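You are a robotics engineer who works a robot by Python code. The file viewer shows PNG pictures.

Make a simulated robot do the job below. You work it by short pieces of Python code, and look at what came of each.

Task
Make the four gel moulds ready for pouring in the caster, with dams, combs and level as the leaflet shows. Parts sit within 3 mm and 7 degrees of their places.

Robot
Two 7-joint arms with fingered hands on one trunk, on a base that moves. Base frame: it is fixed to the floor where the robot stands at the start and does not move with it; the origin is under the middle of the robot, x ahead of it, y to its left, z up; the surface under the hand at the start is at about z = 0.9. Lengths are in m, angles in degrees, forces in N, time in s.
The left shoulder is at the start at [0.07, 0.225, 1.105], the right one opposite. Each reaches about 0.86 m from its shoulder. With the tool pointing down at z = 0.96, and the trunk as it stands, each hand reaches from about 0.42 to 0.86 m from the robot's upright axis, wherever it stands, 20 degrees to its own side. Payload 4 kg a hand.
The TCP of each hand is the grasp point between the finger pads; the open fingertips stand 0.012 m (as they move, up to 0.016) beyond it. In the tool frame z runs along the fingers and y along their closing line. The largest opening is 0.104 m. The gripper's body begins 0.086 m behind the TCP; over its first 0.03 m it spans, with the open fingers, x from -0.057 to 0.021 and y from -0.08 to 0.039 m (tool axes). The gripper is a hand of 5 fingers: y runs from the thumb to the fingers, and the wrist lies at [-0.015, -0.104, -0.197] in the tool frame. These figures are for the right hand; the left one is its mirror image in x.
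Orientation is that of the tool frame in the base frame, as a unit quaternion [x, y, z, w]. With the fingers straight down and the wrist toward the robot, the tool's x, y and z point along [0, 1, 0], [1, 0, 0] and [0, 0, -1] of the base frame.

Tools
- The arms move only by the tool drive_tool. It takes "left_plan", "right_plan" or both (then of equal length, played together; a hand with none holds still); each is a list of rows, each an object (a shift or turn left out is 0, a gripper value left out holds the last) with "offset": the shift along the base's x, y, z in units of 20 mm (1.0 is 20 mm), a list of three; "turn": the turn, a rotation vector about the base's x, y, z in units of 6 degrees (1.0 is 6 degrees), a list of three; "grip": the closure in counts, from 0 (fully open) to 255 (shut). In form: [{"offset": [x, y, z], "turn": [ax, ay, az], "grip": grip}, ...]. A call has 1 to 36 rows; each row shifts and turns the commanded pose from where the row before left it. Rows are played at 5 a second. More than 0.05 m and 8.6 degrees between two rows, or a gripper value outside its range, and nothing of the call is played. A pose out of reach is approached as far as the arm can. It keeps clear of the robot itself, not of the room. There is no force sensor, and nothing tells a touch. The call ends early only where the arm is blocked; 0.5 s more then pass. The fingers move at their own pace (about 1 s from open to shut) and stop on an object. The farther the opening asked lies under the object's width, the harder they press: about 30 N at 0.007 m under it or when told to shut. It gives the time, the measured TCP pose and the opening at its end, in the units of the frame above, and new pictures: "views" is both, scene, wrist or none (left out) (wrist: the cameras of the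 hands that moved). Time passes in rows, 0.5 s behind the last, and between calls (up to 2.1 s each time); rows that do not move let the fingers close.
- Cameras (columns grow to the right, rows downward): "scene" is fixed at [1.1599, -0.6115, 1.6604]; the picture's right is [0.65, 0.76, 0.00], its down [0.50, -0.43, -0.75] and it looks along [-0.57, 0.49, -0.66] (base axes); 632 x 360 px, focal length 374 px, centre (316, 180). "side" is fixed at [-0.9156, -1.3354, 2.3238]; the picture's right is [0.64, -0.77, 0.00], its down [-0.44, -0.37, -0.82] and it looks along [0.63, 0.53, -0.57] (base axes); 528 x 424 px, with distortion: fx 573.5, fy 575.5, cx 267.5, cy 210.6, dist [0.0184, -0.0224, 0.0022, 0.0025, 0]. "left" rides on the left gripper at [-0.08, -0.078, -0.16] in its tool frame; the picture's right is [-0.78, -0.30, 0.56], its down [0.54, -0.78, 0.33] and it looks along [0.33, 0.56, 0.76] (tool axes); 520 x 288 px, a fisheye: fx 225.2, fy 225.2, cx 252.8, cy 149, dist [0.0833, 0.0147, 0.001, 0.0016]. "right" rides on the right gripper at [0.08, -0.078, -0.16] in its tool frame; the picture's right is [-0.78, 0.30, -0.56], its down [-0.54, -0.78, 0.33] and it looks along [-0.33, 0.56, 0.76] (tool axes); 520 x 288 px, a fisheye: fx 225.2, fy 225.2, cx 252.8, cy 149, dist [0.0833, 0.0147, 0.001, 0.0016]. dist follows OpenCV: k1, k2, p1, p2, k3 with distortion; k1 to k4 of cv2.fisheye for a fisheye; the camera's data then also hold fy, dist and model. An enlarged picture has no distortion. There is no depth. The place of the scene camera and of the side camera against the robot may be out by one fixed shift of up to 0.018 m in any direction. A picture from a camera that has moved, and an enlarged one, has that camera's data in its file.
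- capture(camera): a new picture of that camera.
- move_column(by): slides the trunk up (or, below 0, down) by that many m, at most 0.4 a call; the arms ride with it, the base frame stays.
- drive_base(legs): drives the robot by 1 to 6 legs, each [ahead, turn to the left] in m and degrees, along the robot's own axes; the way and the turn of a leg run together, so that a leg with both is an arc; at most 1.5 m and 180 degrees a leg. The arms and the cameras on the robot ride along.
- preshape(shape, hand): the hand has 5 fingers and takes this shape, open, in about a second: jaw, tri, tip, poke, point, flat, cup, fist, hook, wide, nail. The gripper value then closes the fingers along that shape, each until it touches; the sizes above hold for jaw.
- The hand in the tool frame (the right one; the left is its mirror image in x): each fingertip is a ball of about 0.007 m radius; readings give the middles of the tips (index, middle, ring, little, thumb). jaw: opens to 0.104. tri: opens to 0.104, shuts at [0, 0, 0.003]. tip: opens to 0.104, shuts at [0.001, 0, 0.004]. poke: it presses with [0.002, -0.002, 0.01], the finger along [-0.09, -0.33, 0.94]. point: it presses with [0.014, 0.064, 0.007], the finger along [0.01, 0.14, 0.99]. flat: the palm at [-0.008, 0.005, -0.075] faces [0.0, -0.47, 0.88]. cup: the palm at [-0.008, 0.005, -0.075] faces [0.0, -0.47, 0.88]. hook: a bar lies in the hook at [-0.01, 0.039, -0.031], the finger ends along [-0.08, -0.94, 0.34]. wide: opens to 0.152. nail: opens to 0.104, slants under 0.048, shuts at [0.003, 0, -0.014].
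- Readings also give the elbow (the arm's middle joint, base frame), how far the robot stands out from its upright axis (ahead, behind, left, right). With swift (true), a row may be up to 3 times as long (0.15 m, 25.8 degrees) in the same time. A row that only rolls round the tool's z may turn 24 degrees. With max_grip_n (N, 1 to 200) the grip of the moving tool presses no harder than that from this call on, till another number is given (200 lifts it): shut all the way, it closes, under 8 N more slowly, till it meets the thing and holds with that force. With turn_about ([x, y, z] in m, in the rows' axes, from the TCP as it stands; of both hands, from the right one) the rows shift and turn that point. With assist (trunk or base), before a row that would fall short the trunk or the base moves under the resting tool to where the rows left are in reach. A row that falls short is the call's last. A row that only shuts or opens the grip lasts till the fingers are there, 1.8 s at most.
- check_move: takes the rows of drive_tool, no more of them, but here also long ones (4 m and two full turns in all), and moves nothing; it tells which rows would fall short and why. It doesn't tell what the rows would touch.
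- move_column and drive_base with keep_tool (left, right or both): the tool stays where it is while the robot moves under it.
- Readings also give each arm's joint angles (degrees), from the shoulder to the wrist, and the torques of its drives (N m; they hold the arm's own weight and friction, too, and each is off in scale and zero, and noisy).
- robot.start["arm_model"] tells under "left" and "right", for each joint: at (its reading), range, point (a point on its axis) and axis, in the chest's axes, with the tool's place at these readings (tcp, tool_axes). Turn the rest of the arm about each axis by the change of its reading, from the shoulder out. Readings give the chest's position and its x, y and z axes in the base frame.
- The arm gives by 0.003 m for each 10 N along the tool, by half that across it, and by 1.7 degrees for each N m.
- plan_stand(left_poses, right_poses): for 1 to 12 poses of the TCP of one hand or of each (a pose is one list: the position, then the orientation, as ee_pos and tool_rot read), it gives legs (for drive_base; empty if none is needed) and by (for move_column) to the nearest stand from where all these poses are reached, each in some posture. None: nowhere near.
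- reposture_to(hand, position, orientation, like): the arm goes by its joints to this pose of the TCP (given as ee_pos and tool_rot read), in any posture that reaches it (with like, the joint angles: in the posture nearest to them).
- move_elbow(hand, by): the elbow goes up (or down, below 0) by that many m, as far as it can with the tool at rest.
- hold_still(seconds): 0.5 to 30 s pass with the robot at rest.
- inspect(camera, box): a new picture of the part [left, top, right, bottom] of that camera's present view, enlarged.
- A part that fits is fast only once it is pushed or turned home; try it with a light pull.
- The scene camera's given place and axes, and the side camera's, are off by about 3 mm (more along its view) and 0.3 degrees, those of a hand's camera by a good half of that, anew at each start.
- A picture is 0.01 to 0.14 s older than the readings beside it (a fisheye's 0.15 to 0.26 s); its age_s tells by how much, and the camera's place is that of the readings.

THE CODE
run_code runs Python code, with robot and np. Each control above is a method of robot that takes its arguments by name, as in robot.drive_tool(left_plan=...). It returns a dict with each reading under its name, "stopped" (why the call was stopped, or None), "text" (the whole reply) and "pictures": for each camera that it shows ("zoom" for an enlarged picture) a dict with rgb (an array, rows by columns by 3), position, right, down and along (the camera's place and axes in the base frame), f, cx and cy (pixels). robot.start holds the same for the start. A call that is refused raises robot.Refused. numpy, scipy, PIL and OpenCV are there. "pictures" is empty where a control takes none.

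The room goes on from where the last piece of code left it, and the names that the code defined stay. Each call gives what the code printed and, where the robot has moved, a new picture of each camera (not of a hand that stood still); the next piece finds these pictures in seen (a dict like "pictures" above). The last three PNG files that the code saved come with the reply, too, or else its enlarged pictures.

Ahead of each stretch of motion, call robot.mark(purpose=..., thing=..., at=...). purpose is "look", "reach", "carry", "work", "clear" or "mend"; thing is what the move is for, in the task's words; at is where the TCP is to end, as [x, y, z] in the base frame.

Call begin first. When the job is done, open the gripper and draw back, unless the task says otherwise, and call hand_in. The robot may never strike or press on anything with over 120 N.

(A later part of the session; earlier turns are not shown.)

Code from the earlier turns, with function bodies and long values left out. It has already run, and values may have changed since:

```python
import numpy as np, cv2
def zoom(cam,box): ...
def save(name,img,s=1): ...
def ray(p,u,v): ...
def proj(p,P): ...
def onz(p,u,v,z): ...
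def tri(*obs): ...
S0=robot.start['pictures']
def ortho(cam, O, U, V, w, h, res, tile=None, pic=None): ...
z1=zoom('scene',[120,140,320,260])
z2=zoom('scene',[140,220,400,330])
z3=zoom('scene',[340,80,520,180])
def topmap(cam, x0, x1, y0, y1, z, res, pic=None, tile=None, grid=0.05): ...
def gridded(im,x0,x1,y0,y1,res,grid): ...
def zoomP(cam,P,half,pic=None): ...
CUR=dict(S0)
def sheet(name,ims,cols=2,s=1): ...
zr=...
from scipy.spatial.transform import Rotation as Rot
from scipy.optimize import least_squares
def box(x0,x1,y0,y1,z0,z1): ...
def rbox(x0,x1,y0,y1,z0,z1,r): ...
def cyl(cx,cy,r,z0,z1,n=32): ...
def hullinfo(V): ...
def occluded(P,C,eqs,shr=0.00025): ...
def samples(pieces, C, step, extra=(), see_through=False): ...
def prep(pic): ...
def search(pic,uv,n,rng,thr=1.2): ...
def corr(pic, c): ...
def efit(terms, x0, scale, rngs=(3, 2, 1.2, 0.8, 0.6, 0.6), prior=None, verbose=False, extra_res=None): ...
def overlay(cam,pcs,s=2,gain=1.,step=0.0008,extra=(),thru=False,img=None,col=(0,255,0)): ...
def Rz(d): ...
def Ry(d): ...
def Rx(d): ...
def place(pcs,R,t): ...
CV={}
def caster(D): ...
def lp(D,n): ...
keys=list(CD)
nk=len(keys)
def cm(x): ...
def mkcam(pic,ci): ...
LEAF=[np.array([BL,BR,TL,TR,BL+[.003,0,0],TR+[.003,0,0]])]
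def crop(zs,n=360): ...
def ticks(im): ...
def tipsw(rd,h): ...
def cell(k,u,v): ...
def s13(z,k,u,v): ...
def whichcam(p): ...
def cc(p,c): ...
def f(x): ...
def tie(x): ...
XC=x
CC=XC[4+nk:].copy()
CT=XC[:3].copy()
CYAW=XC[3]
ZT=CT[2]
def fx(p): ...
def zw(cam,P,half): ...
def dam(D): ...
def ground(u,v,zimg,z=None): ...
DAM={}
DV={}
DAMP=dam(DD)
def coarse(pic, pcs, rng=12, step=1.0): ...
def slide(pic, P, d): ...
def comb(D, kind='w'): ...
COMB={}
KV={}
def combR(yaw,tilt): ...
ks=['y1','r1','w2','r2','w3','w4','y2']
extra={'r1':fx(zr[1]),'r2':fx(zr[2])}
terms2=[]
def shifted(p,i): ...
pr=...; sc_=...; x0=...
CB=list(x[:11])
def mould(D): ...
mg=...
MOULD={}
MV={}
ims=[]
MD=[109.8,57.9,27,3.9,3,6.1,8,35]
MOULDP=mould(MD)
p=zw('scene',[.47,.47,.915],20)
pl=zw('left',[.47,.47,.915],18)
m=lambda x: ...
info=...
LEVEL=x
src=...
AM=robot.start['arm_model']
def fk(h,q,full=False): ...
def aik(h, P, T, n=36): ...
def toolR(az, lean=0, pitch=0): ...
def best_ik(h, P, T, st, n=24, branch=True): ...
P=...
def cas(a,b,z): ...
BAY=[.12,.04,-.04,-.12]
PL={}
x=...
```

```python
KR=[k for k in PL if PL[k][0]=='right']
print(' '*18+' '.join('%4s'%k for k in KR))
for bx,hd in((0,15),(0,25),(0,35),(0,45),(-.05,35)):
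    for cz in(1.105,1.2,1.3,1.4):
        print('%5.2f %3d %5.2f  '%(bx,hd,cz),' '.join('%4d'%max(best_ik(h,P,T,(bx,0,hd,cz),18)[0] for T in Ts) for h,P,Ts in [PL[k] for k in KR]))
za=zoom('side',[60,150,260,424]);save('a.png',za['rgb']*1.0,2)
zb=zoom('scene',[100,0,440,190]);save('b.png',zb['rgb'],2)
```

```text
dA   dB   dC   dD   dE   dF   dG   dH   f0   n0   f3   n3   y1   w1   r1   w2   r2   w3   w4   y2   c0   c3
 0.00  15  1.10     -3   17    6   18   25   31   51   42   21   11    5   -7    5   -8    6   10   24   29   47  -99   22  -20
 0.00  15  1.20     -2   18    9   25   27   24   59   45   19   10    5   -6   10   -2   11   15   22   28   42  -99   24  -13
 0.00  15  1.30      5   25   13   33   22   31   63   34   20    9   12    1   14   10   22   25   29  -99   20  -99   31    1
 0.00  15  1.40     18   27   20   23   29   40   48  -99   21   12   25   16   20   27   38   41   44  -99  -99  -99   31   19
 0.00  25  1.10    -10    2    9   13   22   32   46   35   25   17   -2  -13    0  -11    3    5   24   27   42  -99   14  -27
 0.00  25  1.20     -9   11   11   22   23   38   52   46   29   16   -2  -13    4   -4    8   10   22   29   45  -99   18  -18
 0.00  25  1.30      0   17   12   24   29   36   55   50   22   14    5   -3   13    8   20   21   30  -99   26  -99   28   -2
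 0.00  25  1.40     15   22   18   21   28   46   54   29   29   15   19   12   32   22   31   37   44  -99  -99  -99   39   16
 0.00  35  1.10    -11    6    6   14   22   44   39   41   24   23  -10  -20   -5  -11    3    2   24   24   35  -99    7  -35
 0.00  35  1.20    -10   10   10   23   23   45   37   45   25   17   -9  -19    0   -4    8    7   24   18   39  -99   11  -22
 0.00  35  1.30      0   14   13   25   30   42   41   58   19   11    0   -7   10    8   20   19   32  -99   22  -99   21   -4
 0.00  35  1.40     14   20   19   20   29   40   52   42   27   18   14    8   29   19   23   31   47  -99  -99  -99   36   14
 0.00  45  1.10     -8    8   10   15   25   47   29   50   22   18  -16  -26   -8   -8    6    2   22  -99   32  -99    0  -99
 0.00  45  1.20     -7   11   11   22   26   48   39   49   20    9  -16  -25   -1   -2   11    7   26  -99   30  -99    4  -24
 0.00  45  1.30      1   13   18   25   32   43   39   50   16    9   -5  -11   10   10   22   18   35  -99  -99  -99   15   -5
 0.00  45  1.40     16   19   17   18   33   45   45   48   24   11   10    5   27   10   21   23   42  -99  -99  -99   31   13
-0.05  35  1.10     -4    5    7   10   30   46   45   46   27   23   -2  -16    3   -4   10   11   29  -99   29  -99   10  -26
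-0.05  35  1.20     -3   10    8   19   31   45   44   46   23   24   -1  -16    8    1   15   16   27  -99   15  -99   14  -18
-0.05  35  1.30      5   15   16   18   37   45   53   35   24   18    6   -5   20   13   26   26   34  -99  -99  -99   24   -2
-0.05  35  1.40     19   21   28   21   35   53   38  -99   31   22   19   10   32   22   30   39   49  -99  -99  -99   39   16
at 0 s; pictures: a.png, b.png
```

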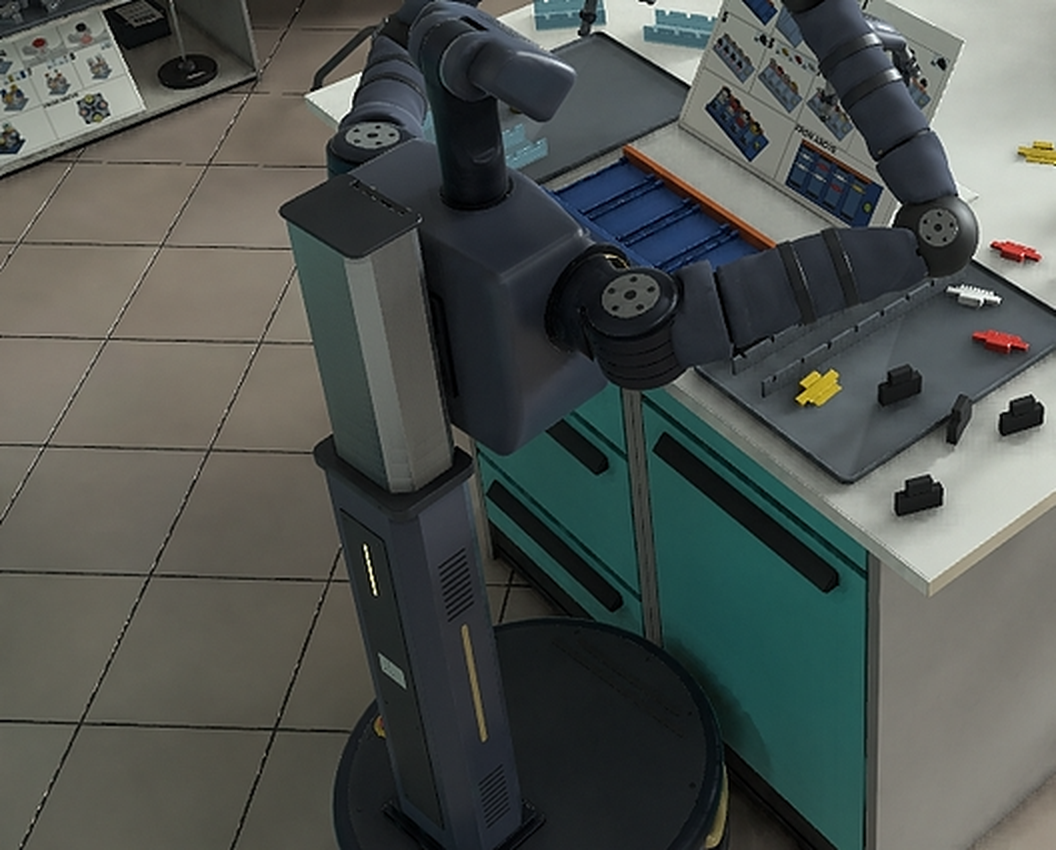

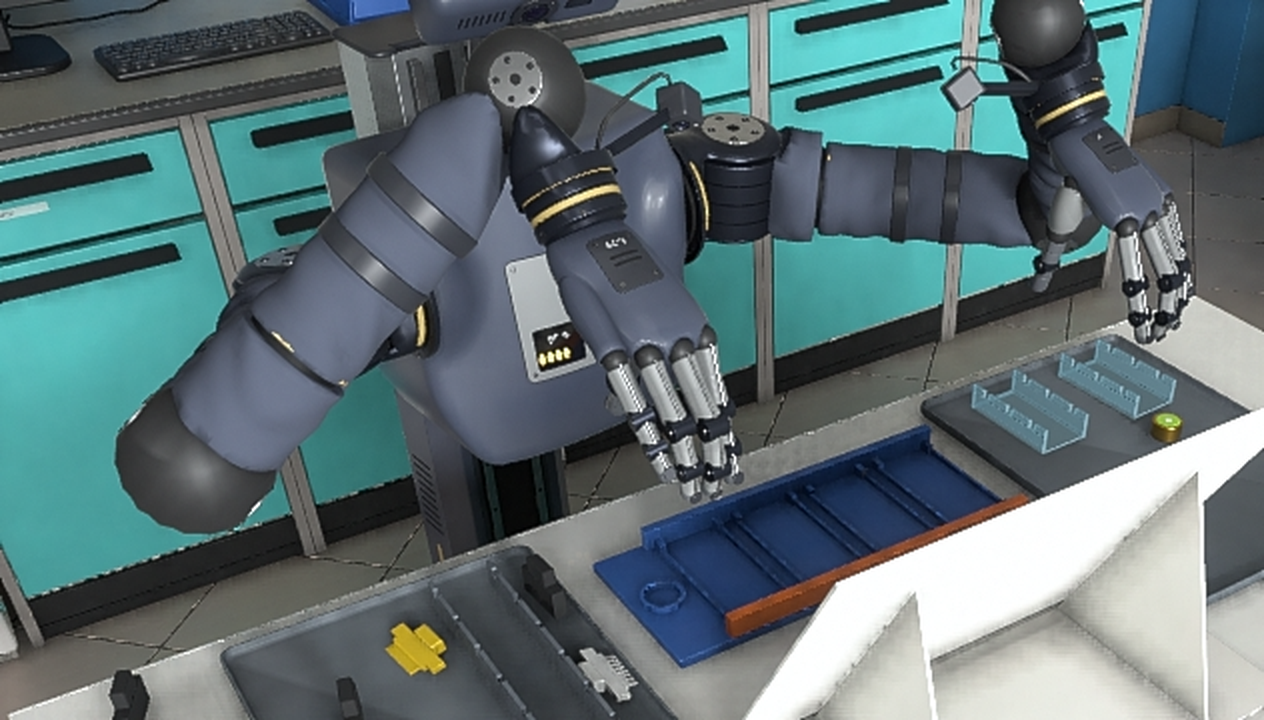

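```python
src=r'''
from scipy.spatial.transform import Slerp
CMD={};LAST={};LOG=[]
def pose(rd,h): return np.array(rd[h+'_ee_pos']),Rot.from_quat(rd[h+'_tool_rot']).as_matrix()
def path(P0,R0,wps,v=.042,w=7.5,blend=.04,acc=.016,vend=None):
    # wps: list of (P,R[,speed]); rounded corners; gives the rows' poses
    Ps=[np.array(P0,float)]+[np.array(a[0],float) for a in wps];Rs=[R0]+[a[1] for a in wps];vs=[a[2] if len(a)>2 else v for a in wps]
    k=v/np.radians(w);Q=[Rot.from_matrix(Rs[0]).as_quat()]
    for R in Rs[1:]:
        q=Rot.from_matrix(R).as_quat();Q.append(q if q@Q[-1]>0 else -q)
    X=[];VV=[];ds=.0005
    for i in range(len(wps)):
        ang=(Rot.from_quat(Q[i+1])*Rot.from_quat(Q[i]).inv()).magnitude()
        n=max(2,int(max(np.linalg.norm(Ps[i+1]-Ps[i]),ang*k)/ds));t=np.arange(n)/n
        q=Slerp([0,1],Rot.from_quat([Q[i],Q[i+1]]))(t).as_quat();q*=np.sign(q@Q[i])[:,None]
        X.append(np.c_[Ps[i]+t[:,None]*(Ps[i+1]-Ps[i]),q]);VV.append(np.full(n,vs[i]))
    ns=[len(a) for a in X];X=np.vstack(X+[np.r_[Ps[-1],Q[-1]][None]]);VV=np.r_[np.concatenate(VV),vs[-1]];Y=X.copy();c=0
    for i in range(len(wps)-1):
        c+=ns[i];m=int(min(blend/ds,ns[i]*.5,ns[i+1]*.5))
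        if m>1:
            t=np.linspace(0,1,2*m+1)[:,None];Y[c-m:c+m+1]=(1-t)**2*X[c-m]+2*t*(1-t)*X[c]+t*t*X[c+m]
    R=Rot.from_quat(Y[:,3:]);d=np.maximum(np.linalg.norm(np.diff(Y[:,:3],axis=0),axis=1),(R[1:]*R[:-1].inv()).magnitude()*k)+1e-9
    V=VV.copy();V[0]=min(V[0],acc*.4);V[-1]=min(V[-1],vend or acc*.3)
    for i in range(1,len(V)): V[i]=min(V[i],np.sqrt(V[i-1]**2+2*acc*d[i-1]))
    for i in range(len(V)-2,-1,-1): V[i]=min(V[i],np.sqrt(V[i+1]**2+2*acc*d[i]))
    T=np.r_[0,np.cumsum(d/((V[1:]+V[:-1])/2))];n=max(1,int(np.ceil(T[-1]-.15)));tt=np.arange(1,n+1)/n*T[-1]
    Z=np.stack([np.interp(tt,T,Y[:,j]) for j in range(7)],1)
    return [(z[:3],Rot.from_quat(z[3:]).as_matrix()) for z in Z]
def torows(P,R,ps,grip=None):
    rows=[]
    for i,(p,r) in enumerate(ps):
        row={'offset':[float(a) for a in (p-P)/.02],'turn':[float(a) for a in np.degrees(Rot.from_matrix(r@R.T).as_rotvec())/6]};P,R=p,r
        if grip is not None:
            g=grip.get(i,grip.get(i-len(ps))) if isinstance(grip,dict) else (grip if i==0 else None)
            if g is not None: row['grip']=int(g)
        rows.append(row)
    return rows
def report(rd,h):
    P,R=pose(rd,h);dP=(P-CMD[h][0])*1000;dR=np.degrees(Rot.from_matrix(R@CMD[h][1].T).as_rotvec())
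    print(h,'t',rd['time_s'],'stop',rd['stopped'],'P',P,'err',np.round(dP,1),np.round(dR,2),'gap',rd[h+'_finger_gap'],'q',rd[h+'_joint angles'],'chest',rd['chest position'][2])
def play(h,ps,grip=None,**kw):
    global RD
    rows=torows(*CMD[h],ps,grip)
    for i in range(0,len(rows),36):
        RD=robot.drive_tool(**{h+'_plan':rows[i:i+36]},**kw);CMD[h]=ps[min(i+35,len(ps)-1)];LOG.append((h,CMD[h],{k:v for k,v in RD.items() if k!='pictures'}))
        if RD['stopped']:
            print(RD['text'][:600]);break
    report(RD,h);return RD
def go(h,wps,grip=None,opts={},**kw):
    ps=path(*CMD[h],wps,**opts);return play(h,ps,grip,**kw)
def chk(h,wps,opts={}):
    ps=path(*CMD[h],wps,**opts);n=len(ps);ps=ps if n<=36 else [ps[int(i)] for i in np.linspace(1,n-1,36)]
    r=robot.check_move(**{h+'_plan':torows(*CMD[h],ps)});print(n,'rows:',r['text'][:500]);return r
def grip(h,g,**kw):
    global RD
    RD=robot.drive_tool(**{h+'_plan':[{'grip':int(g)}]},**kw);LOG.append((h,CMD[h],{k:v for k,v in RD.items() if k!='pictures'}));report(RD,h);print(np.round(np.array(RD[h+'_fingertips'])*1000,1).tolist());return RD
def mark(p,t,at): robot.mark(purpose=p,thing=t,at=[float(round(a,4)) for a in at])
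'''
open('lib3.py','w').write(src);exec(src)
for h in('left','right'): CMD[h]=pose(robot.start,h)
CMD['left']=(CMD['left'][0],toolR(0));CMD['right']=(CMD['right'][0],toolR(0))
mark('reach','level',[.478,.454,.923])
RD=robot.preshape(shape='tri',hand='left');print(RD['text'])
chk('left',[([.475,.45,.99],toolR(-70)),([.478,.454,.923],toolR(-70))])
```

```text
time_s: 0.9
left_ee_pos: [0.5097, 0.2607, 1.1222]
left_tool_rot: [0.706, 0.708, -0.001, -0.001]
left_finger_gap: 0.102
left_shape: tri
left_fingertips: [[-0.0077, 0.0583, 0.0033], [0.0083, 0.0591, 0.0037], [0.0253, -0.0074, -0.0503], [0.0357, -0.0084, -0.0559], [0.0002, -0.0592, 0.0018]]
left_joint angles: [82.1, 46.9, -35.6, 110.0, 66.6, -115.2, 43.6]
left_joint torques: [14.09, 0.93, 4.59, -2.31, -0.56, 0.6, -0.02]
left_elbow: [0.3071, 0.4607, 1.0895]
right_ee_pos: [0.5036, -0.1673, 1.1669]
right_tool_rot: [0.708, 0.706, 0.0, 0.0]
right_finger_gap: 0.1039
right_shape: jaw
right_fingertips: [[0.006, 0.0575, 0.0032], [-0.0114, 0.0586, 0.0042], [-0.028, 0.0588, -0.0002], [-0.0426, 0.0574, -0.0194], [0.0002, -0.0583, 0.0018]]
right_joint angles: [101.3, 37.9, -54.2, 105.1, 74.3, -112.9, 57.7]
right_joint torques: [8.97, -1.26, 6.63, -0.48, -0.39, 0.39, -0.24]
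right_elbow: [0.3323, -0.4169, 1.169]
trunk travel left (down, up): [-0.6, 0.34]
robot x, y, heading: [0.0001, 0.0022, 0.3]
stands out: [0.585, 0.27, 0.539, 0.494]
chest position: [0.0, -0.0003, 1.1046]
chest axes: [[1.0, 0.0, -0.0001], [0.0, 1.0, 0.0], [0.0001, 0.0, 1.0]]
13 rows: every row is in reach
left fingertips at the last pose, as now bent (base frame): [[0.489, 0.397, 0.921], [0.505, 0.402, 0.92], [0.497, 0.47, 0.975], [0.507, 0.475, 0.98], [0.456, 0.51, 0.922]]
at 1 s; pictures: scene, side
```

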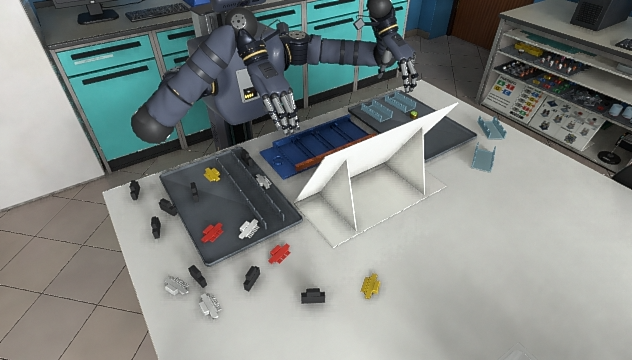

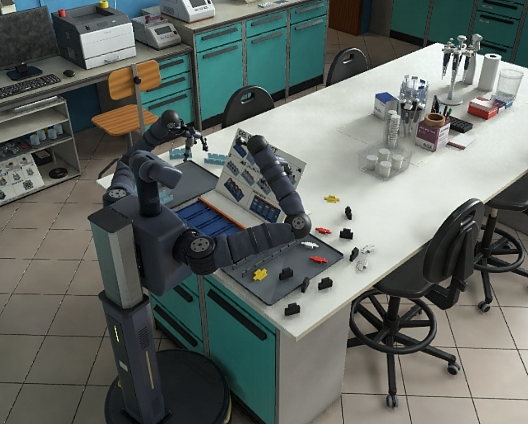

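```python
RD=go('left',[([.4785,.453,1.02],toolR(-62)),([.4785,.453,.962],toolR(-70))],grip={3:132},views='wrist')
print(np.round(np.array(RD['left_fingertips'])*1000,1).tolist())
p=RD['pictures']['left'];P,R=pose(RD,'left')
print(R.T@(p['position']-P),R.T@p['right'],R.T@p['along'])
```

```text
left t 3.8 stop None P [0.4775 0.4541 0.9615] err [-1.   1.1 -0.5] [ 0.    0.   -0.19] gap 0.0496 q [49.7, 72.1, -27.3, 81.4, 108.8, -95.7, -61.8] chest 1.1098
[[-9.5, 32.2, 4.2], [8.4, 32.3, 4.0], [25.3, -6.8, -54.8], [36.8, -8.4, -61.9], [0.1, -32.7, 3.3]]
[-0.0805 -0.0768 -0.1604] [-0.7777 -0.2929  0.5562] [0.3358 0.5544 0.7614]
at 4 s; pictures: scene, left, side
```

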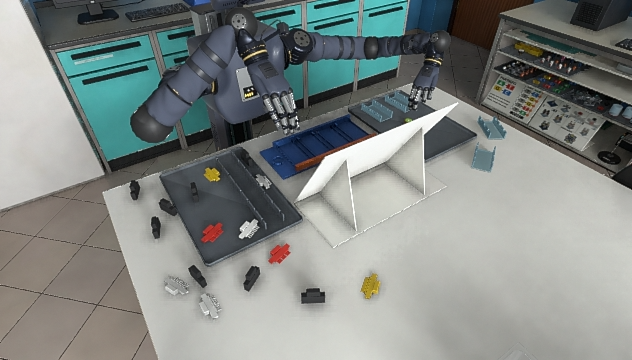

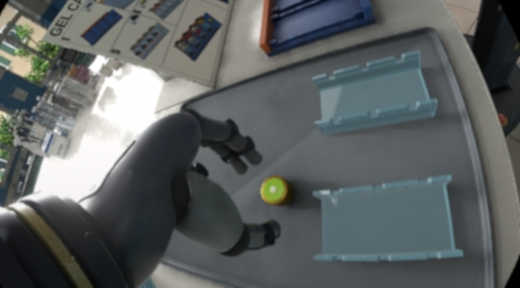

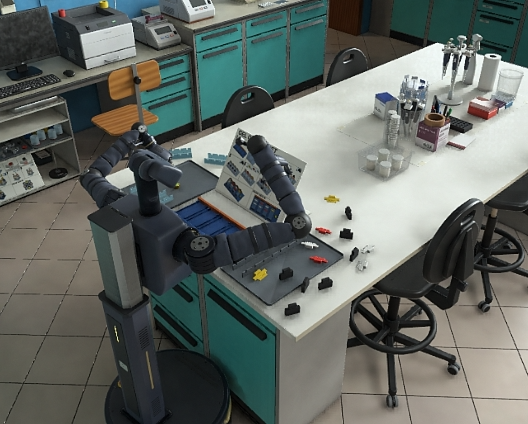

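```python
def incam(rd,h,p):
    P,R=pose(rd,h);return R.T@(p['position']-P),R.T@p['right'],R.T@p['along']
print(incam(robot.start,'left',S0['left']))
r2=robot.capture(camera='left');print(r2.keys(),r2['pictures']['left']['position'],p['position'])
HC={'right':CC[0:6].copy(),'left':CC[6:12].copy()}
def hview(h):
    CUR[h]=robot.capture(camera=h)['pictures'][h];return CUR[h]
def hz(h,P,half):
    return corr(zoomP(h,P,half,pic=corr(CUR[h],HC[h])),HC[h])
hview('left')
pl=hz('left',[.478,.454,.915],32);ps=zw('scene',[.478,.454,.925],20)
def level(r=15,H=20):
    r/=1000;H/=1000;e=.001
    return [np.vstack([cyl(0,0,r,e,H-e,32),cyl(0,0,r-e,0,H,32)])]
m=lambda x:place(level(x[3],x[4]),np.eye(3),x[:3])
x=np.r_[LEVEL[:3],15,19];x[:3]=slide(pl,x[:3],coarse(pl,m(x),4,.5))
x,info=efit([dict(pic=pl,model=m),dict(pic=ps,model=m)],x,[.001]*3+[1,1],rngs=(2,1.5,1,.7,.5),prior=[.01,.01,.002,2,4]);print(x,info)
ims=[overlay(pl,m(x),1.3,1.2,col=(255,0,0)),overlay(ps,m(x),1.3,1.2,col=(255,0,0))];LV=x
for k in('M1','M2'):
    p=hz('left',MOULD[k][:3]+[0,0,.012],72);m=lambda x:place(MOULDP,Rot.from_rotvec(np.radians([x[4],x[5],0])).as_matrix()@Rz(x[3]),x[:3])
    x=np.r_[MOULD[k],0,0];x[:3]=slide(p,x[:3],coarse(p,m(x),4,.5))
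    x,info=efit([dict(pic=p,model=m)],x,[.001]*3+[1]*3,rngs=(2,1.5,1,.7,.5),prior=[.01,.01,.01,10,1,1]);print(k,x,MOULD[k],info)
    ims.append(overlay(p,m(x),1.3,1.2,step=.0015,col=(255,0,0)))
sheet('a.png',ims,2)
```

```text
(array([-0.0801, -0.0798, -0.1616]), array([-0.7763, -0.2966,  0.5563]), array([0.3323, 0.5573, 0.7609]))
dict_keys(['stopped', 'text', 'taken', 'pictures']) [0.3756 0.4991 1.1222] [0.3757 0.4991 1.1219]
[ 0.4787  0.4578  0.9059 15.6246 18.5613] [(6, 124, 0.16), (15, 108, 0.23)]
M1 [ 0.3655  0.3689  0.9057 -6.0026 -0.0646 -0.1734] [ 0.3668  0.3714  0.9056 -6.2696] [(456, 866, 0.04)]
M2 [ 0.3865  0.4877  0.9067 -4.036   0.1996 -0.3016] [ 0.3821  0.4904  0.9056 -4.2853] [(661, 847, 0.05)]
at 4 s; pictures: a.png
```

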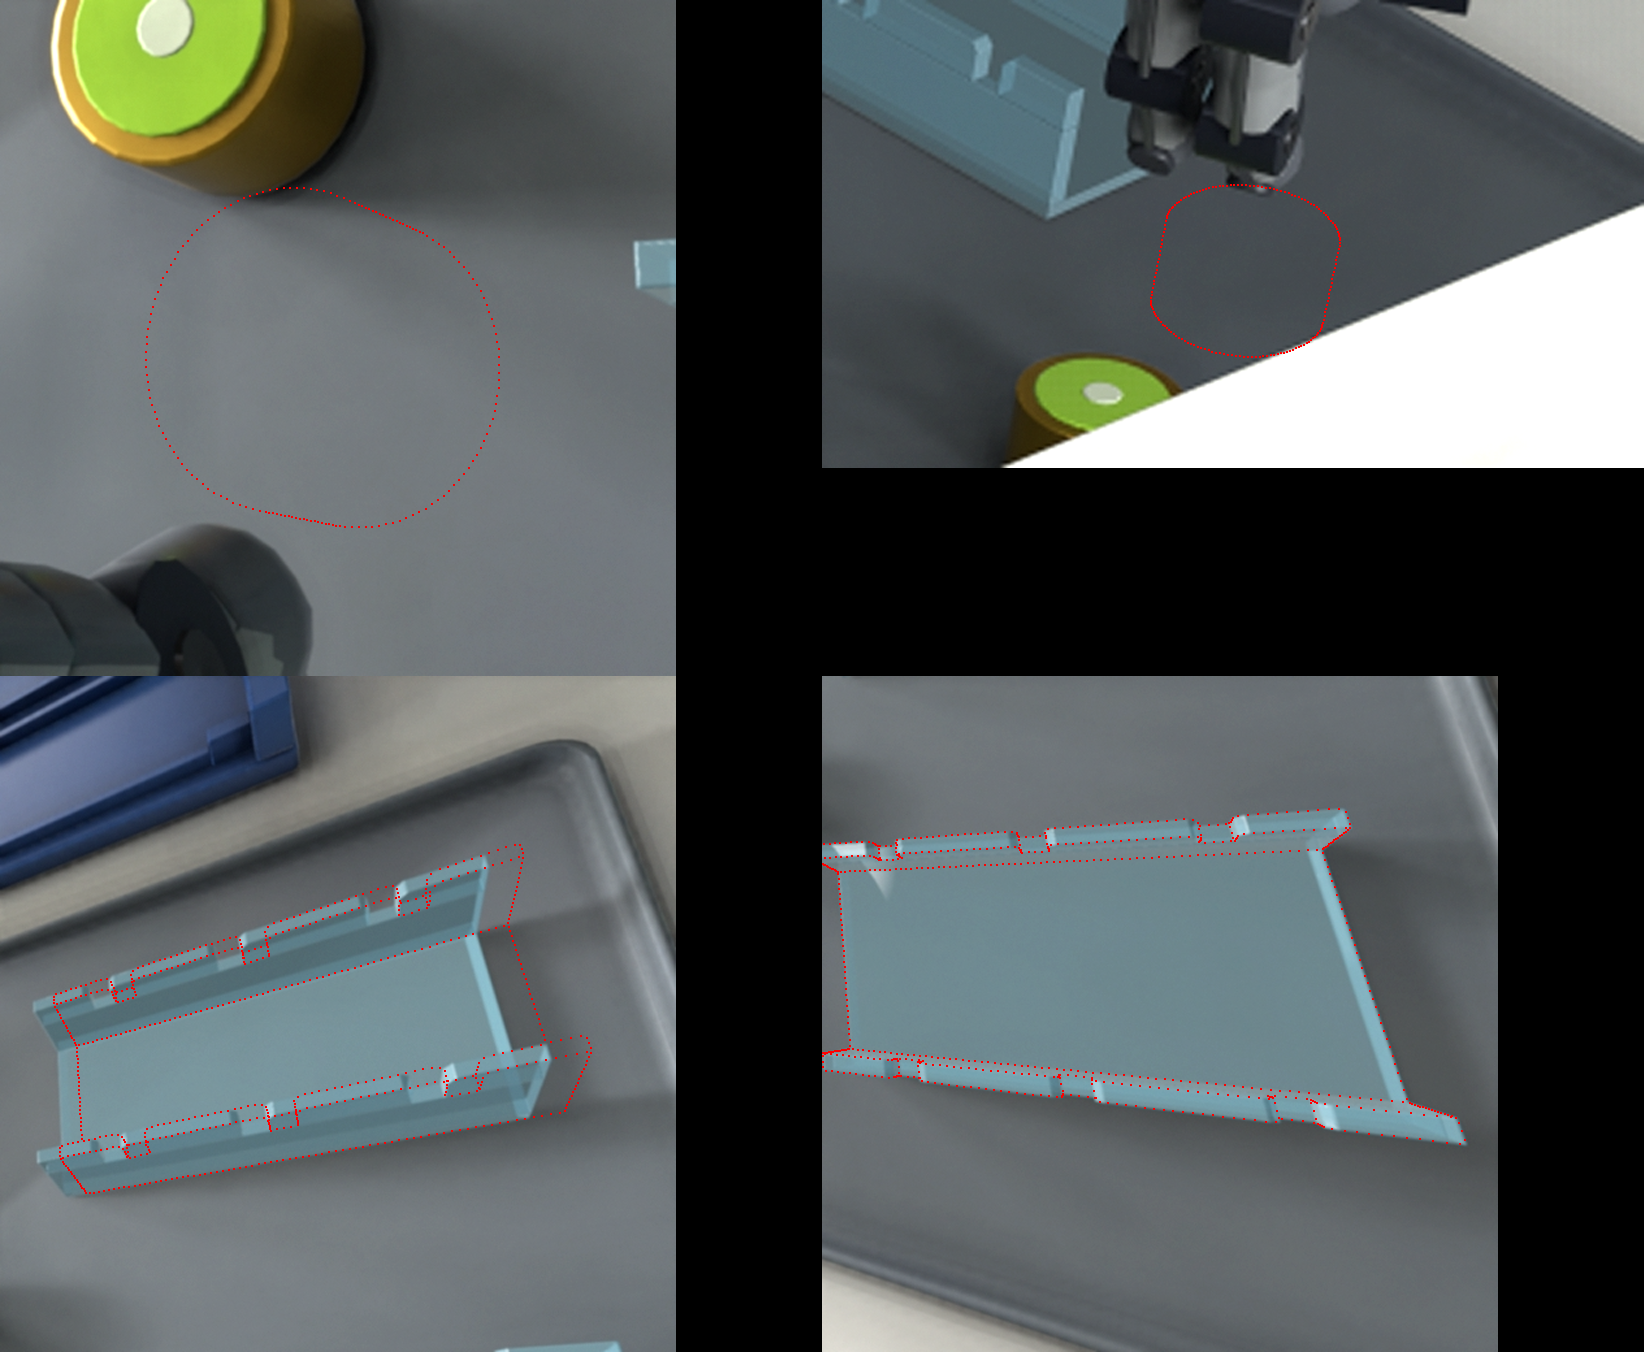

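```python
z3b=zoom('scene',[340,80,520,180]);z1b=zoom('scene',[120,140,320,260]);z2b=zoom('scene',[140,220,400,330])
def diff(a,b):
    A=a['rgb'].astype(float).mean(2);B=b['rgb'].astype(float).mean(2);B*=np.median(A/(B+1));return np.stack([A,B,B],-1)
sheet('a.png',[diff(z3,z3b),diff(z1,z1b),diff(z2,z2b),z3b['rgb']],2,1.3)
p=CUR['left'];P,R=CMD['left'];print(R.T@(p['position']-P),R.T@p['right'],R.T@p['along'])
r=LOG[-1][2];Pm,Rm=fk('left',r['left_joint angles']);print(Pm+r['chest position'],r['robot x, y, heading'],r['chest position'],r['chest axes'])
```

```text
[-0.0809 -0.0785 -0.1602] [-0.7767 -0.2946  0.5566] [0.3349 0.5553 0.7612]
[0.4781 0.4537 0.962 ] [0.0001, 0.0022, 0.3] [0.0003, 0.0008, 1.1098] [[1.0, 0.0, -0.0002], [0.0, 1.0, 0.0], [0.0002, 0.0, 1.0]]
at 4 s; pictures: a.png
```

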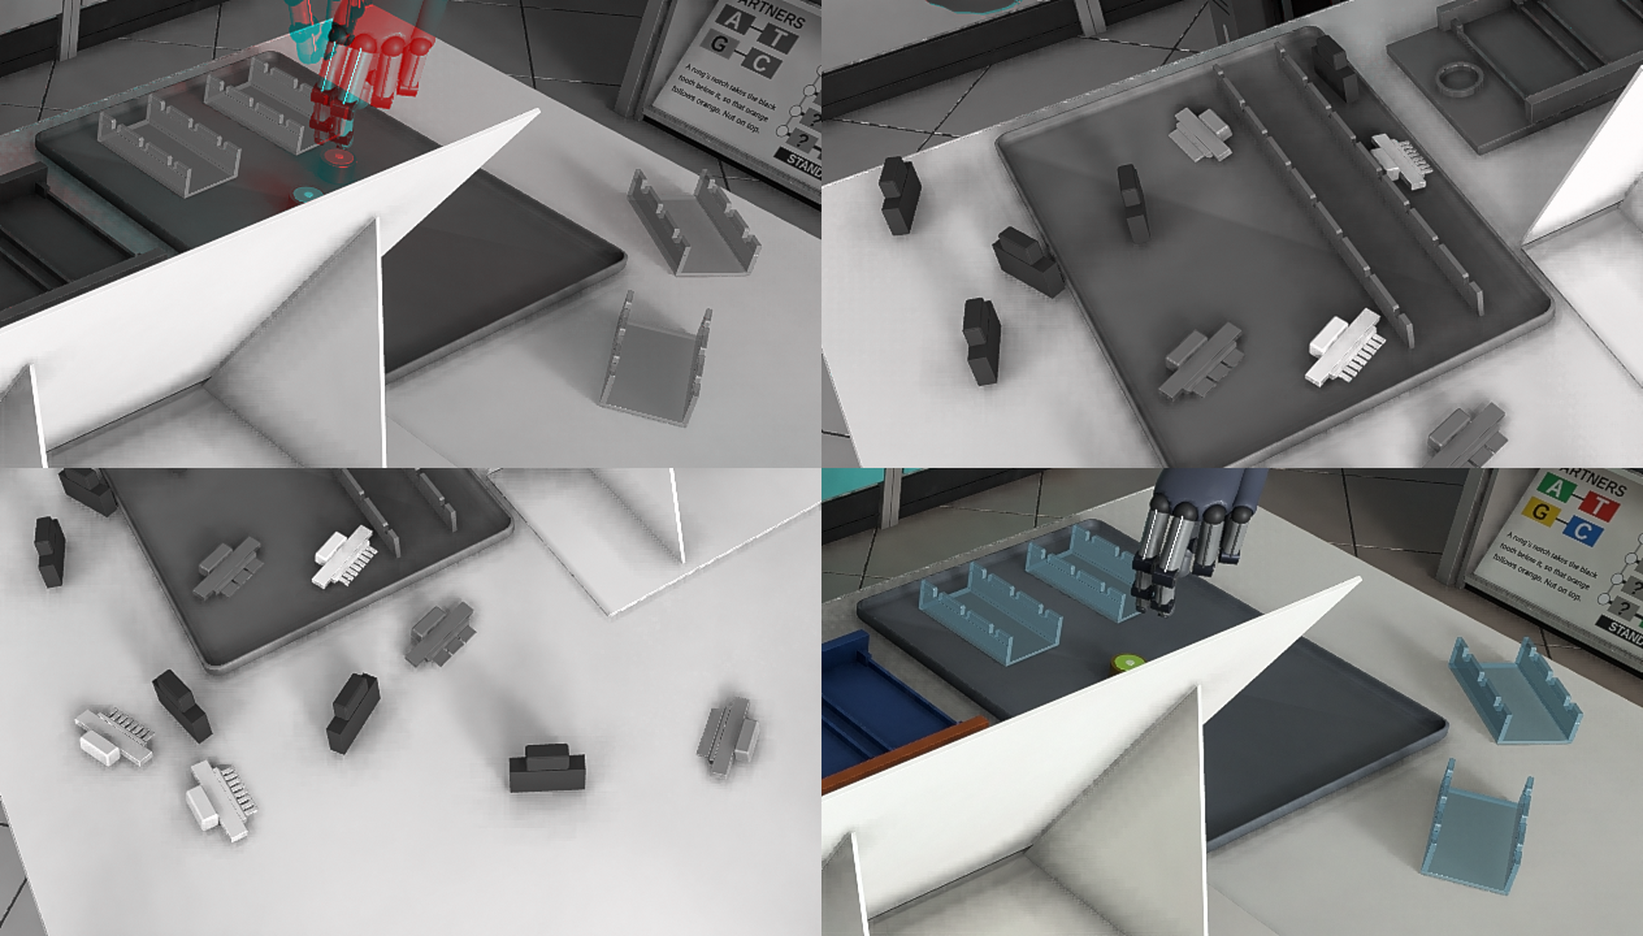

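```python
src=r'''
def Tm(R,t):
    T=np.eye(4);T[:3,:3]=R;T[:3,3]=t;return T
def camT(p):
    A=np.stack([p['right'],p['down'],p['along']],1);u,_,vt=np.linalg.svd(A);return Tm(u@vt,p['position'])
def withT(p,T):
    q=dict(p);q['position']=T[:3,3].copy();q['right'],q['down'],q['along']=T[:3,:3].T.copy();return q
def E6(c): return Tm(Rot.from_rotvec(c[3:6]).as_matrix(),c[:3])
def pT(pcs,T): return place(pcs,T[:3,:3],T[:3,3])
def T4(x): return Tm(Rz(x[3]),x[:3])
def dT(T,x): return Tm(Rot.from_rotvec(np.radians(x[3:6])).as_matrix()@T[:3,:3],T[:3,3]+x[:3])
def fit6(pics,pcs,T0,rngs=(2,1.5,1,.7,.5),prior=(.01,.01,.01,3,3,5),occ=(),step=.0012,co=0,ws=None):
    T0=T0.copy()
    if co: T0[:3,3]+=coarse(pics[0],pT(pcs,T0),co,.6)
    m=lambda x:pT(pcs,dT(T0,x))
    x,info=efit([dict(pic=p,model=m,occ=occ,step=step,w=1 if ws is None else ws[i]) for i,p in enumerate(pics)],np.zeros(6),[.001]*3+[1]*3,rngs=rngs,prior=list(prior))
    return dT(T0,x),info,np.linalg.inv(efit.H)
def desc(T,ref=None):
    if ref is not None: T=np.linalg.inv(ref)@T
    return np.round(T[:3,3]*1000,2).tolist(),np.round(Rot.from_matrix(T[:3,:3]).as_euler('xyz',degrees=True),2).tolist()
VIEWS={};MEAS=[]
def addmeas(view,obj,pic,T,cov,fl=.15,dep=.003):
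    C=camT(pic);Tc=np.linalg.inv(C)@T;B=np.kron(np.eye(2),C[:3,:3].T);cov=B@cov@B.T;r=Tc[:3,3]*1000
    cov=cov+np.diag([fl**2]*3+[.06**2]*3);cov[:3,:3]+=np.outer(r,r)*dep**2
    MEAS[:]=[m for m in MEAS if (m[0],m[1])!=(view,obj)]+[(view,obj,Tc,np.linalg.cholesky(np.linalg.inv(cov)).T)]
'''
open('lib4.py','w').write(src);exec(src)
s1=open('lib1.py').read().replace("    efit.sd=","    efit.H=Hs;efit.sd=");open('lib1.py','w').write(s1);exec(s1)
def caster2(D):
    d={k:v/1000 for k,v in D.items()};g=type('g',(),d);p=caster(D)
    p[0]=rbox(-g.W,g.W,-g.Lr,g.L,0,g.hb,g.r0);p[1]=rbox(g.Wi,g.W,-g.L,g.L,g.hb,g.hw,g.r1);p[2]=rbox(-g.W,-g.Wi,-g.L,g.L,g.hb,g.hw,g.r1)
    return p
CD={k:v*80/79.81 for k,v in zip(keys,XC[4:4+nk])};CASP=caster(CD);TC=Tm(Rz(CYAW),CT)
VIEWS['R0']=('right',camT(S0['right']));VIEWS['L0']=('left',camT(S0['left']));VIEWS['scene']=('scene',camT(S0['scene']));VIEWS['side']=('side',camT(S0['side']));VIEWS['L1']=('left',camT(CUR['left']))
for v,c in(('R0','right'),('L0','left'),('scene','scene'),('side','side')):
    pics=[fx(p) for p in CV[c]];T,info,cov=fit6(pics,CASP,TC,rngs=(1,.7,.5),occ=LEAF,step=.002);print(v,desc(T,TC),np.sqrt(np.diag(cov)));addmeas(v,'cas',pics[0],T,cov,dep=.001)
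pics=[hz('left',cas(a,b,.015),26) for a,b in((.05,.14),(-.04,.14),(0,.08))]
T,info,cov=fit6(pics,CASP,TC,rngs=(2,1.5,1,.7,.5),step=.002,co=5);print(desc(T,TC),info,np.sqrt(np.diag(cov)));addmeas('L1','cas',pics[0],T,cov)
ims=[overlay(p,pT(CASP,T),1.,1.3,step=.002) for p in pics]
for k in('M1','M2'):
    pics=[hz('left',MOULD[k][:3]+Rz(MOULD[k][3])@[a,0,.012],48) for a in(.03,-.03)];T0=T4(MOULD[k]+[.0045,-.0027,.001,.25])
    T,info,cov=fit6(pics,MOULDP,T0);print(k,desc(T),info);addmeas('L1',k,pics[0],T,cov);ims.append(overlay(pics[1],pT(MOULDP,T),1.,1.2,step=.0015,col=(255,0,0)))
for k in MOULD:
    T,info,cov=fit6(MV[k],MOULDP,T4(MOULD[k]),rngs=(1,.7,.5),prior=(.01,.01,.01,1,1,5));addmeas('scene',k,MV[k][0],T,cov,dep=.01)
for k in DAM:
    for v,p in zip(('scene','side'),DV[k]):
        if (v,k)==('side','A'):continue
        T,info,cov=fit6([p],DAMP,T4(DAM[k]),rngs=(1,.7,.5),prior=(.01,.01,.01,1,1,5),co=6);addmeas(v,'d'+k,p,T,cov,dep=.01)
pl=hz('left',[.497,.43,.915],30);ims.append(pl['rgb'])
sheet('a.png',ims,3)
```

```text
R0 ([-0.22, 0.43, -0.97], [0.06, 0.29, 0.01]) [0.0593 0.0538 0.1495 0.12   0.1355 0.0197]
L0 ([-0.12, -0.24, -0.76], [-0.05, 0.13, -0.0]) [0.0639 0.0265 0.2192 0.1232 0.1711 0.0229]
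scene ([-1.93, 1.36, -1.72], [-0.01, -0.0, 0.01]) [0.1927 0.1689 0.1793 0.0175 0.0155 0.0165]
side ([3.1, 4.37, -3.93], [0.02, -0.01, 0.0]) [0.6156 0.6661 0.6539 0.0232 0.0268 0.0221]
([3.26, 0.37, -0.55], [-0.15, -0.01, -0.03]) [(353, 476, 0.15), (254, 336, 0.15), (199, 355, 0.23)] [0.2691 0.3035 0.1884 0.0774 0.0984 0.1082]
M1 ([371.72, 368.46, 906.01], [0.03, -0.17, -5.98]) [(529, 588, 0.06), (455, 511, 0.06)]
M2 ([386.52, 487.73, 906.57], [0.22, -0.2, -4.04]) [(446, 556, 0.05), (372, 469, 0.03)]
at 4 s; pictures: a.png
```

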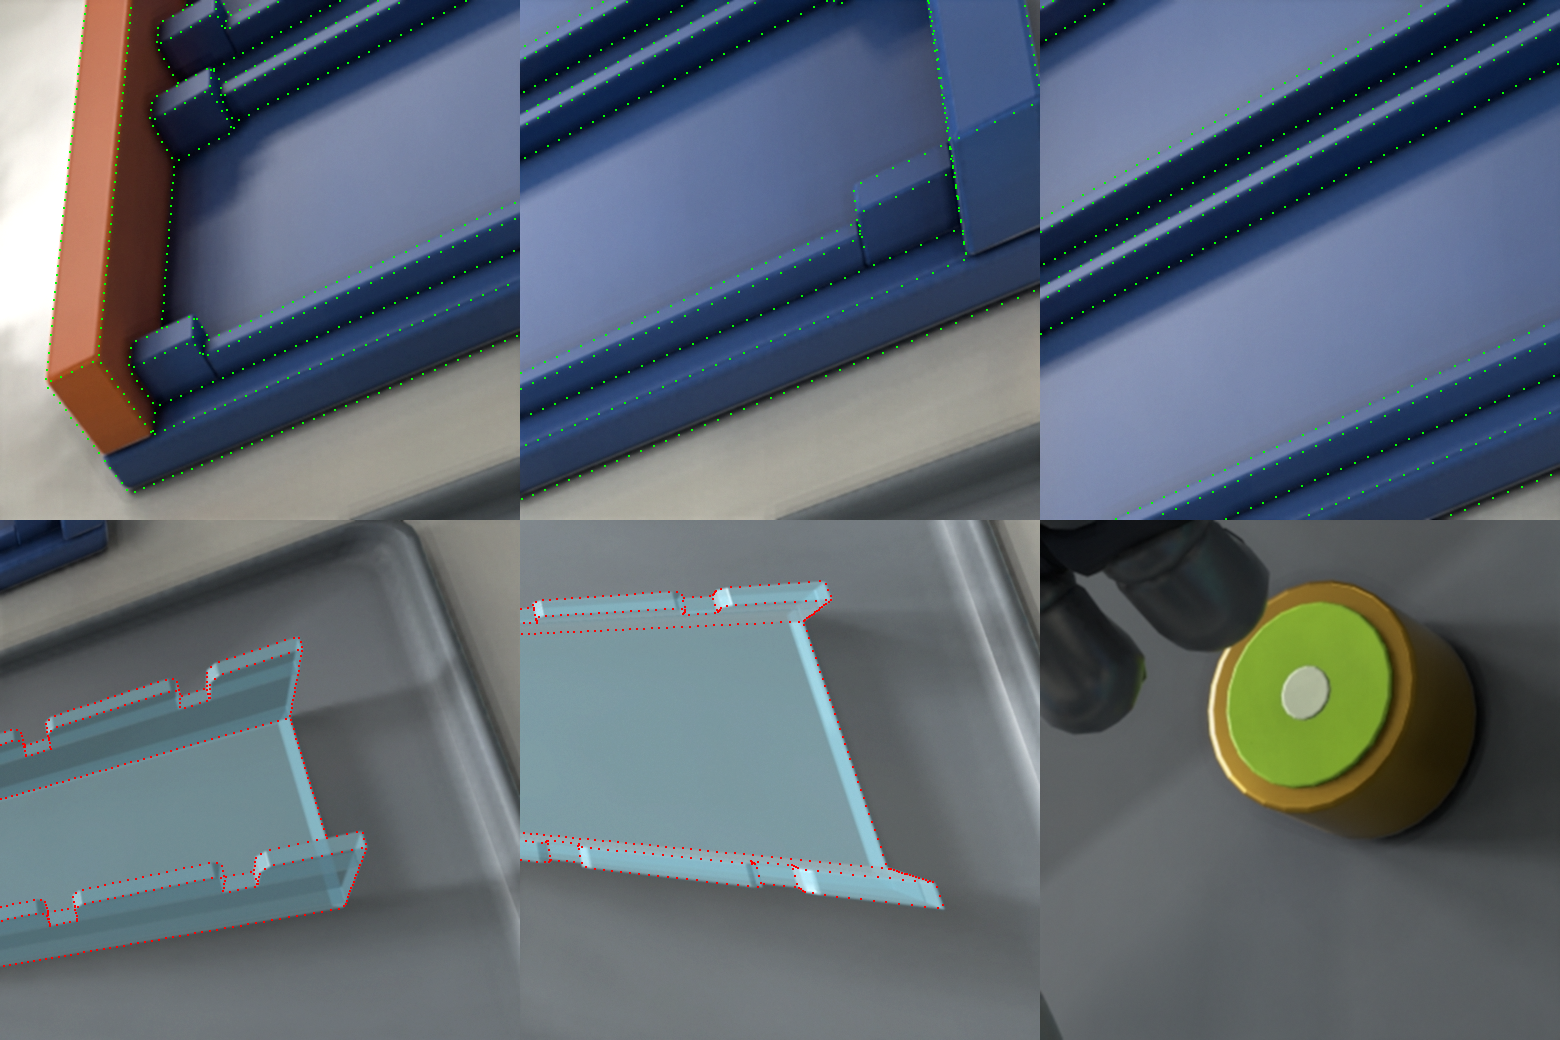

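```python
src=r'''
FLOOR={}
def graph(verbose=True,vs=(.0006,.0012)):
    global GX
    objs=sorted({m[1] for m in MEAS});hv=[v for v in VIEWS if VIEWS[v][0] in('left','right') and any(m[0]==v for m in MEAS)]
    ix={};n=0;x0=[];sg=[]
    def add(k,v,s):
        nonlocal n
        ix[k]=slice(n,n+len(v));n+=len(v);x0.extend(v);sg.extend(s)
    for h in('left','right'): add(h,[0]*6,[.0016]*3+[.003]*3)
    for h in('scene','side'): add(h,[0]*6,[.003,.003,.005]+[.005]*3)
    add('shift',[0]*3,[.009]*3);add('zt',[.9025],[.01]);add('tray',[.003],[.002])
    for v in hv: add(v,[0]*6,[vs[0]]*3+[vs[1]]*3)
    for o in objs:
        v,_,Tc,_=[m for m in MEAS if m[1]==o][0];T=VIEWS[v][1]@Tc
        add('o'+o,[T[0,3],T[1,3],np.arctan2(T[1,0],T[0,0])],[1,1,10])
    x0=np.array(x0,float);sg=np.array(sg)
    def cam(x,v):
        c,T=VIEWS[v];T=T@E6(x[ix[c]])
        if c in('scene','side'): T[:3,3]+=x[ix['shift']]
        elif v in ix: T=T@E6(x[ix[v]])
        return T
    def obj(x,o):
        a=x[ix['o'+o]];return Tm(Rz(np.degrees(a[2])),[a[0],a[1],x[ix['zt']][0]+(x[ix['tray']][0] if o in('M1','M2','dA','dB') else 0)])
    def res(x):
        out=[];C={v:np.linalg.inv(cam(x,v)) for v in VIEWS};O={o:obj(x,o) for o in objs}
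        for v,o,Tc,L in MEAS:
            T=C[v]@O[o];D=T[:3,:3]@Tc[:3,:3].T
            out.append(L@np.r_[(T[:3,3]-Tc[:3,3])*1000,np.degrees([D[2,1]-D[1,2],D[0,2]-D[2,0],D[1,0]-D[0,1]])/2])
        return out
    s=least_squares(lambda x:np.r_[np.concatenate([r/(1+r@r/30)**.25 for r in res(x)]),(x-x0)/sg],x0,x_scale=.001,method='lm');x=s.x;sd=np.sqrt(np.diag(np.linalg.inv(s.jac.T@s.jac)))
    GX=dict(cam={v:cam(x,v) for v in VIEWS},obj={o:obj(x,o) for o in objs},par={k:x[i] for k,i in ix.items()})
    for h in HC: HC[h]=x[ix[h]].copy()
    if verbose:
        for k in ['left','right','scene','side','shift','zt','tray']+hv[-6:]: print(k,np.round(x[ix[k]]*1000,1),np.round(sd[ix[k]]*1000,1) if k in('left','right','zt') else '')
        print([(m[0],m[1],round(float(r@r))) for m,r in zip(MEAS,res(x)) if r@r>12])
    print('caster',desc(GX['obj']['cas']),np.round(sd[ix['ocas']]*1000,2))
def fx(p):
    c='scene' if p['position'][0]>1 else 'side';return withT(p,GX['cam'][c])
'''
open('lib5.py','w').write(src);exec(src)
graph()
for k in MOULD: print(k,desc(GX['obj'][k]))
pl=withT(pl,GX['cam']['L1']);zt=GX['par']['zt'][0]+GX['par']['tray'][0]
def level(r=15,H=20,rg=11.5,hg=.8,rb=3.2):
    r/=1000;H/=1000;e=.001
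    return [np.vstack([cyl(0,0,r,e,H-e,24),cyl(0,0,r-e,0,H,24)]),cyl(0,0,rg/1000,H,H+hg/1000,24),cyl(0,0,rb/1000,H+hg/1000,H+hg/1000+.0002,12)]
ps=zw('scene',[.497,.43,.925],20);b=onz(pl,1305-1040,692-520,zt+.02)
m=lambda x:place(level(*x[3:]),np.eye(3),x[:3])
x,info=efit([dict(pic=pl,model=m),dict(pic=ps,model=m)],[b[0],b[1],zt,15,19.2,11.5,.8,3.2],[.001]*3+[1]*5,rngs=(2,1.5,1,.7,.5),prior=[.01,.01,.0002,2,3,1,.5,.5]);print(x,info);LV=x
sheet('a.png',[overlay(pl,m(x),1.3,1.2,col=(255,0,0)),overlay(ps,m(x),1.3,1.2,col=(255,0,0))],2)
```

```text
left [ 0.7 -0.4  2.   1.5 -1.6  1.2] [1.  0.9 1.1 1.3 1.4 1.4]
right [ 3.   1.7 -1.2  1.4  3.5 -1.9] [1.1 1.1 1.2 1.9 2.  1.8]
scene [ 1.   0.1 -3.6  2.5 -2.3 -3. ] 
side [-1.1  2.2 -1.   2.3  0.6  3.6] 
shift [-4.2 -1.  -7.4] 
zt [901.8] [1.2]
tray [4.6] 
R0 [ 0.4  0.2 -0.2  0.2  0.6 -0.3] 
L0 [-0.1 -0.2  0.5  0.3 -1.  -0.2] 
L1 [ 0.2  0.1 -0.3 -0.1  0.7  0.4] 
[('side', 'cas', 13)]
caster ([389.82, 87.95, 901.78], [0.0, 0.0, -7.23]) [0.81 0.82 1.43]
M1 ([369.41, 368.14, 906.38], [0.0, 0.0, -6.16])
M2 ([384.49, 487.35, 906.38], [0.0, 0.0, -4.18])
M3 ([710.7, 600.71, 901.78], [0.0, 0.0, -39.69])
M4 ([786.31, 422.28, 901.78], [0.0, 0.0, -65.14])
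[ 0.4878  0.4225  0.9064 14.9007 18.3967 11.8121  0.186   3.4233] [(217, 223, 0.06), (4, 230, 0.36)]
at 4 s; pictures: a.png
```

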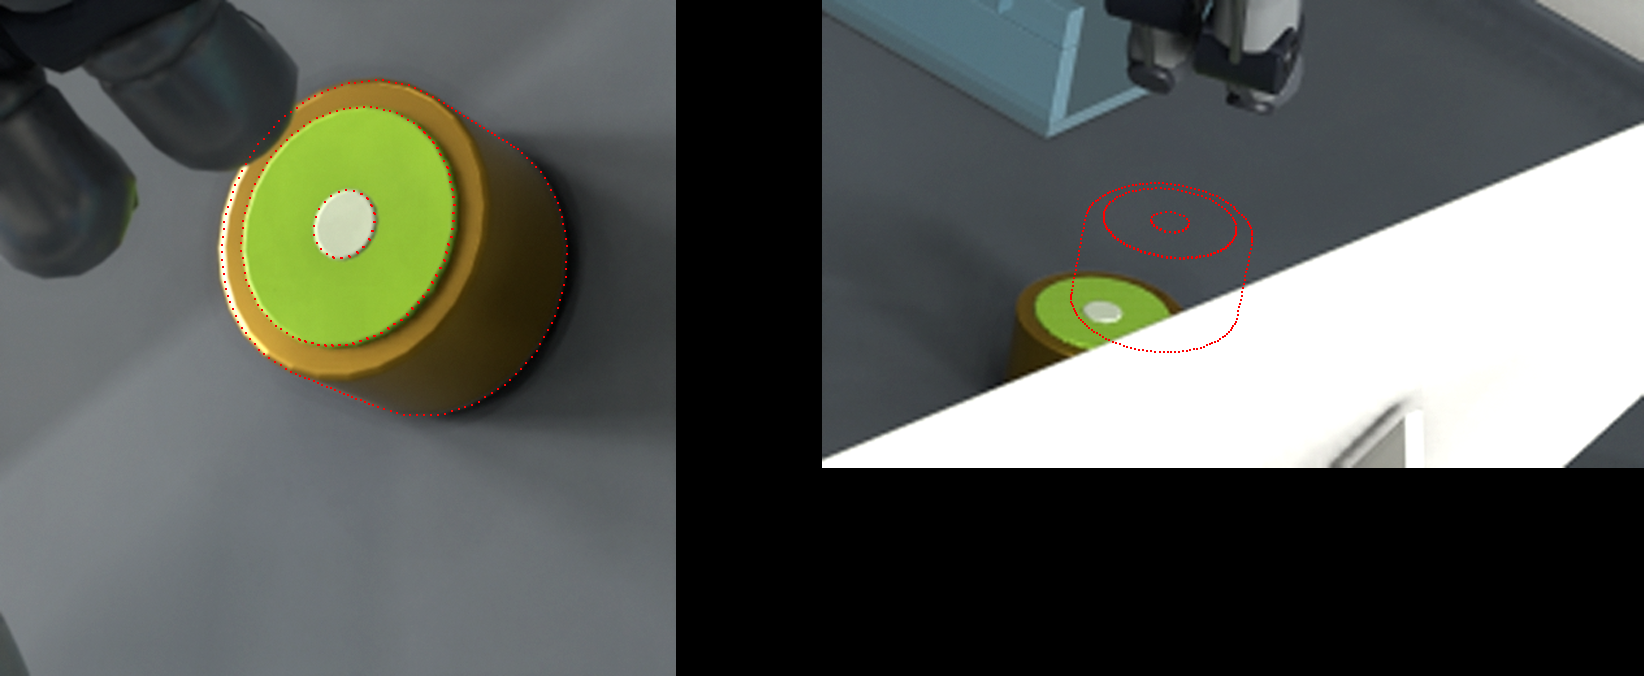

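```python
print(tri((pl,1305-1040,692-520),(ps,(1102-822)/1.3,312/1.3)),onz(ps,(1102-822)/1.3,312/1.3,zt+.0186))
r=robot.capture(camera='left');print(r['text'],r['taken'],r['pictures']['left']['age_s'],r['pictures']['left']['position'],pl['age_s'],ps['age_s'])
hview('left');pl=hz('left',[.497,.42,.915],40);ps=zw('scene',[.497,.42,.925],20);pd=zw('side',[.497,.42,.925],20)
sheet('a.png',[overlay(p,m(x),1.,1.2,col=(255,0,0)) for p in(pl,ps,pd)],3)
```

```text
(array([0.4902, 0.4137, 0.9115]), [0.0062, 0.0062]) [0.4988 0.3896 0.925 ]
taken  0.219 [0.3756 0.4991 1.1222] 0.219 0.035
at 4 s; pictures: a.png
```

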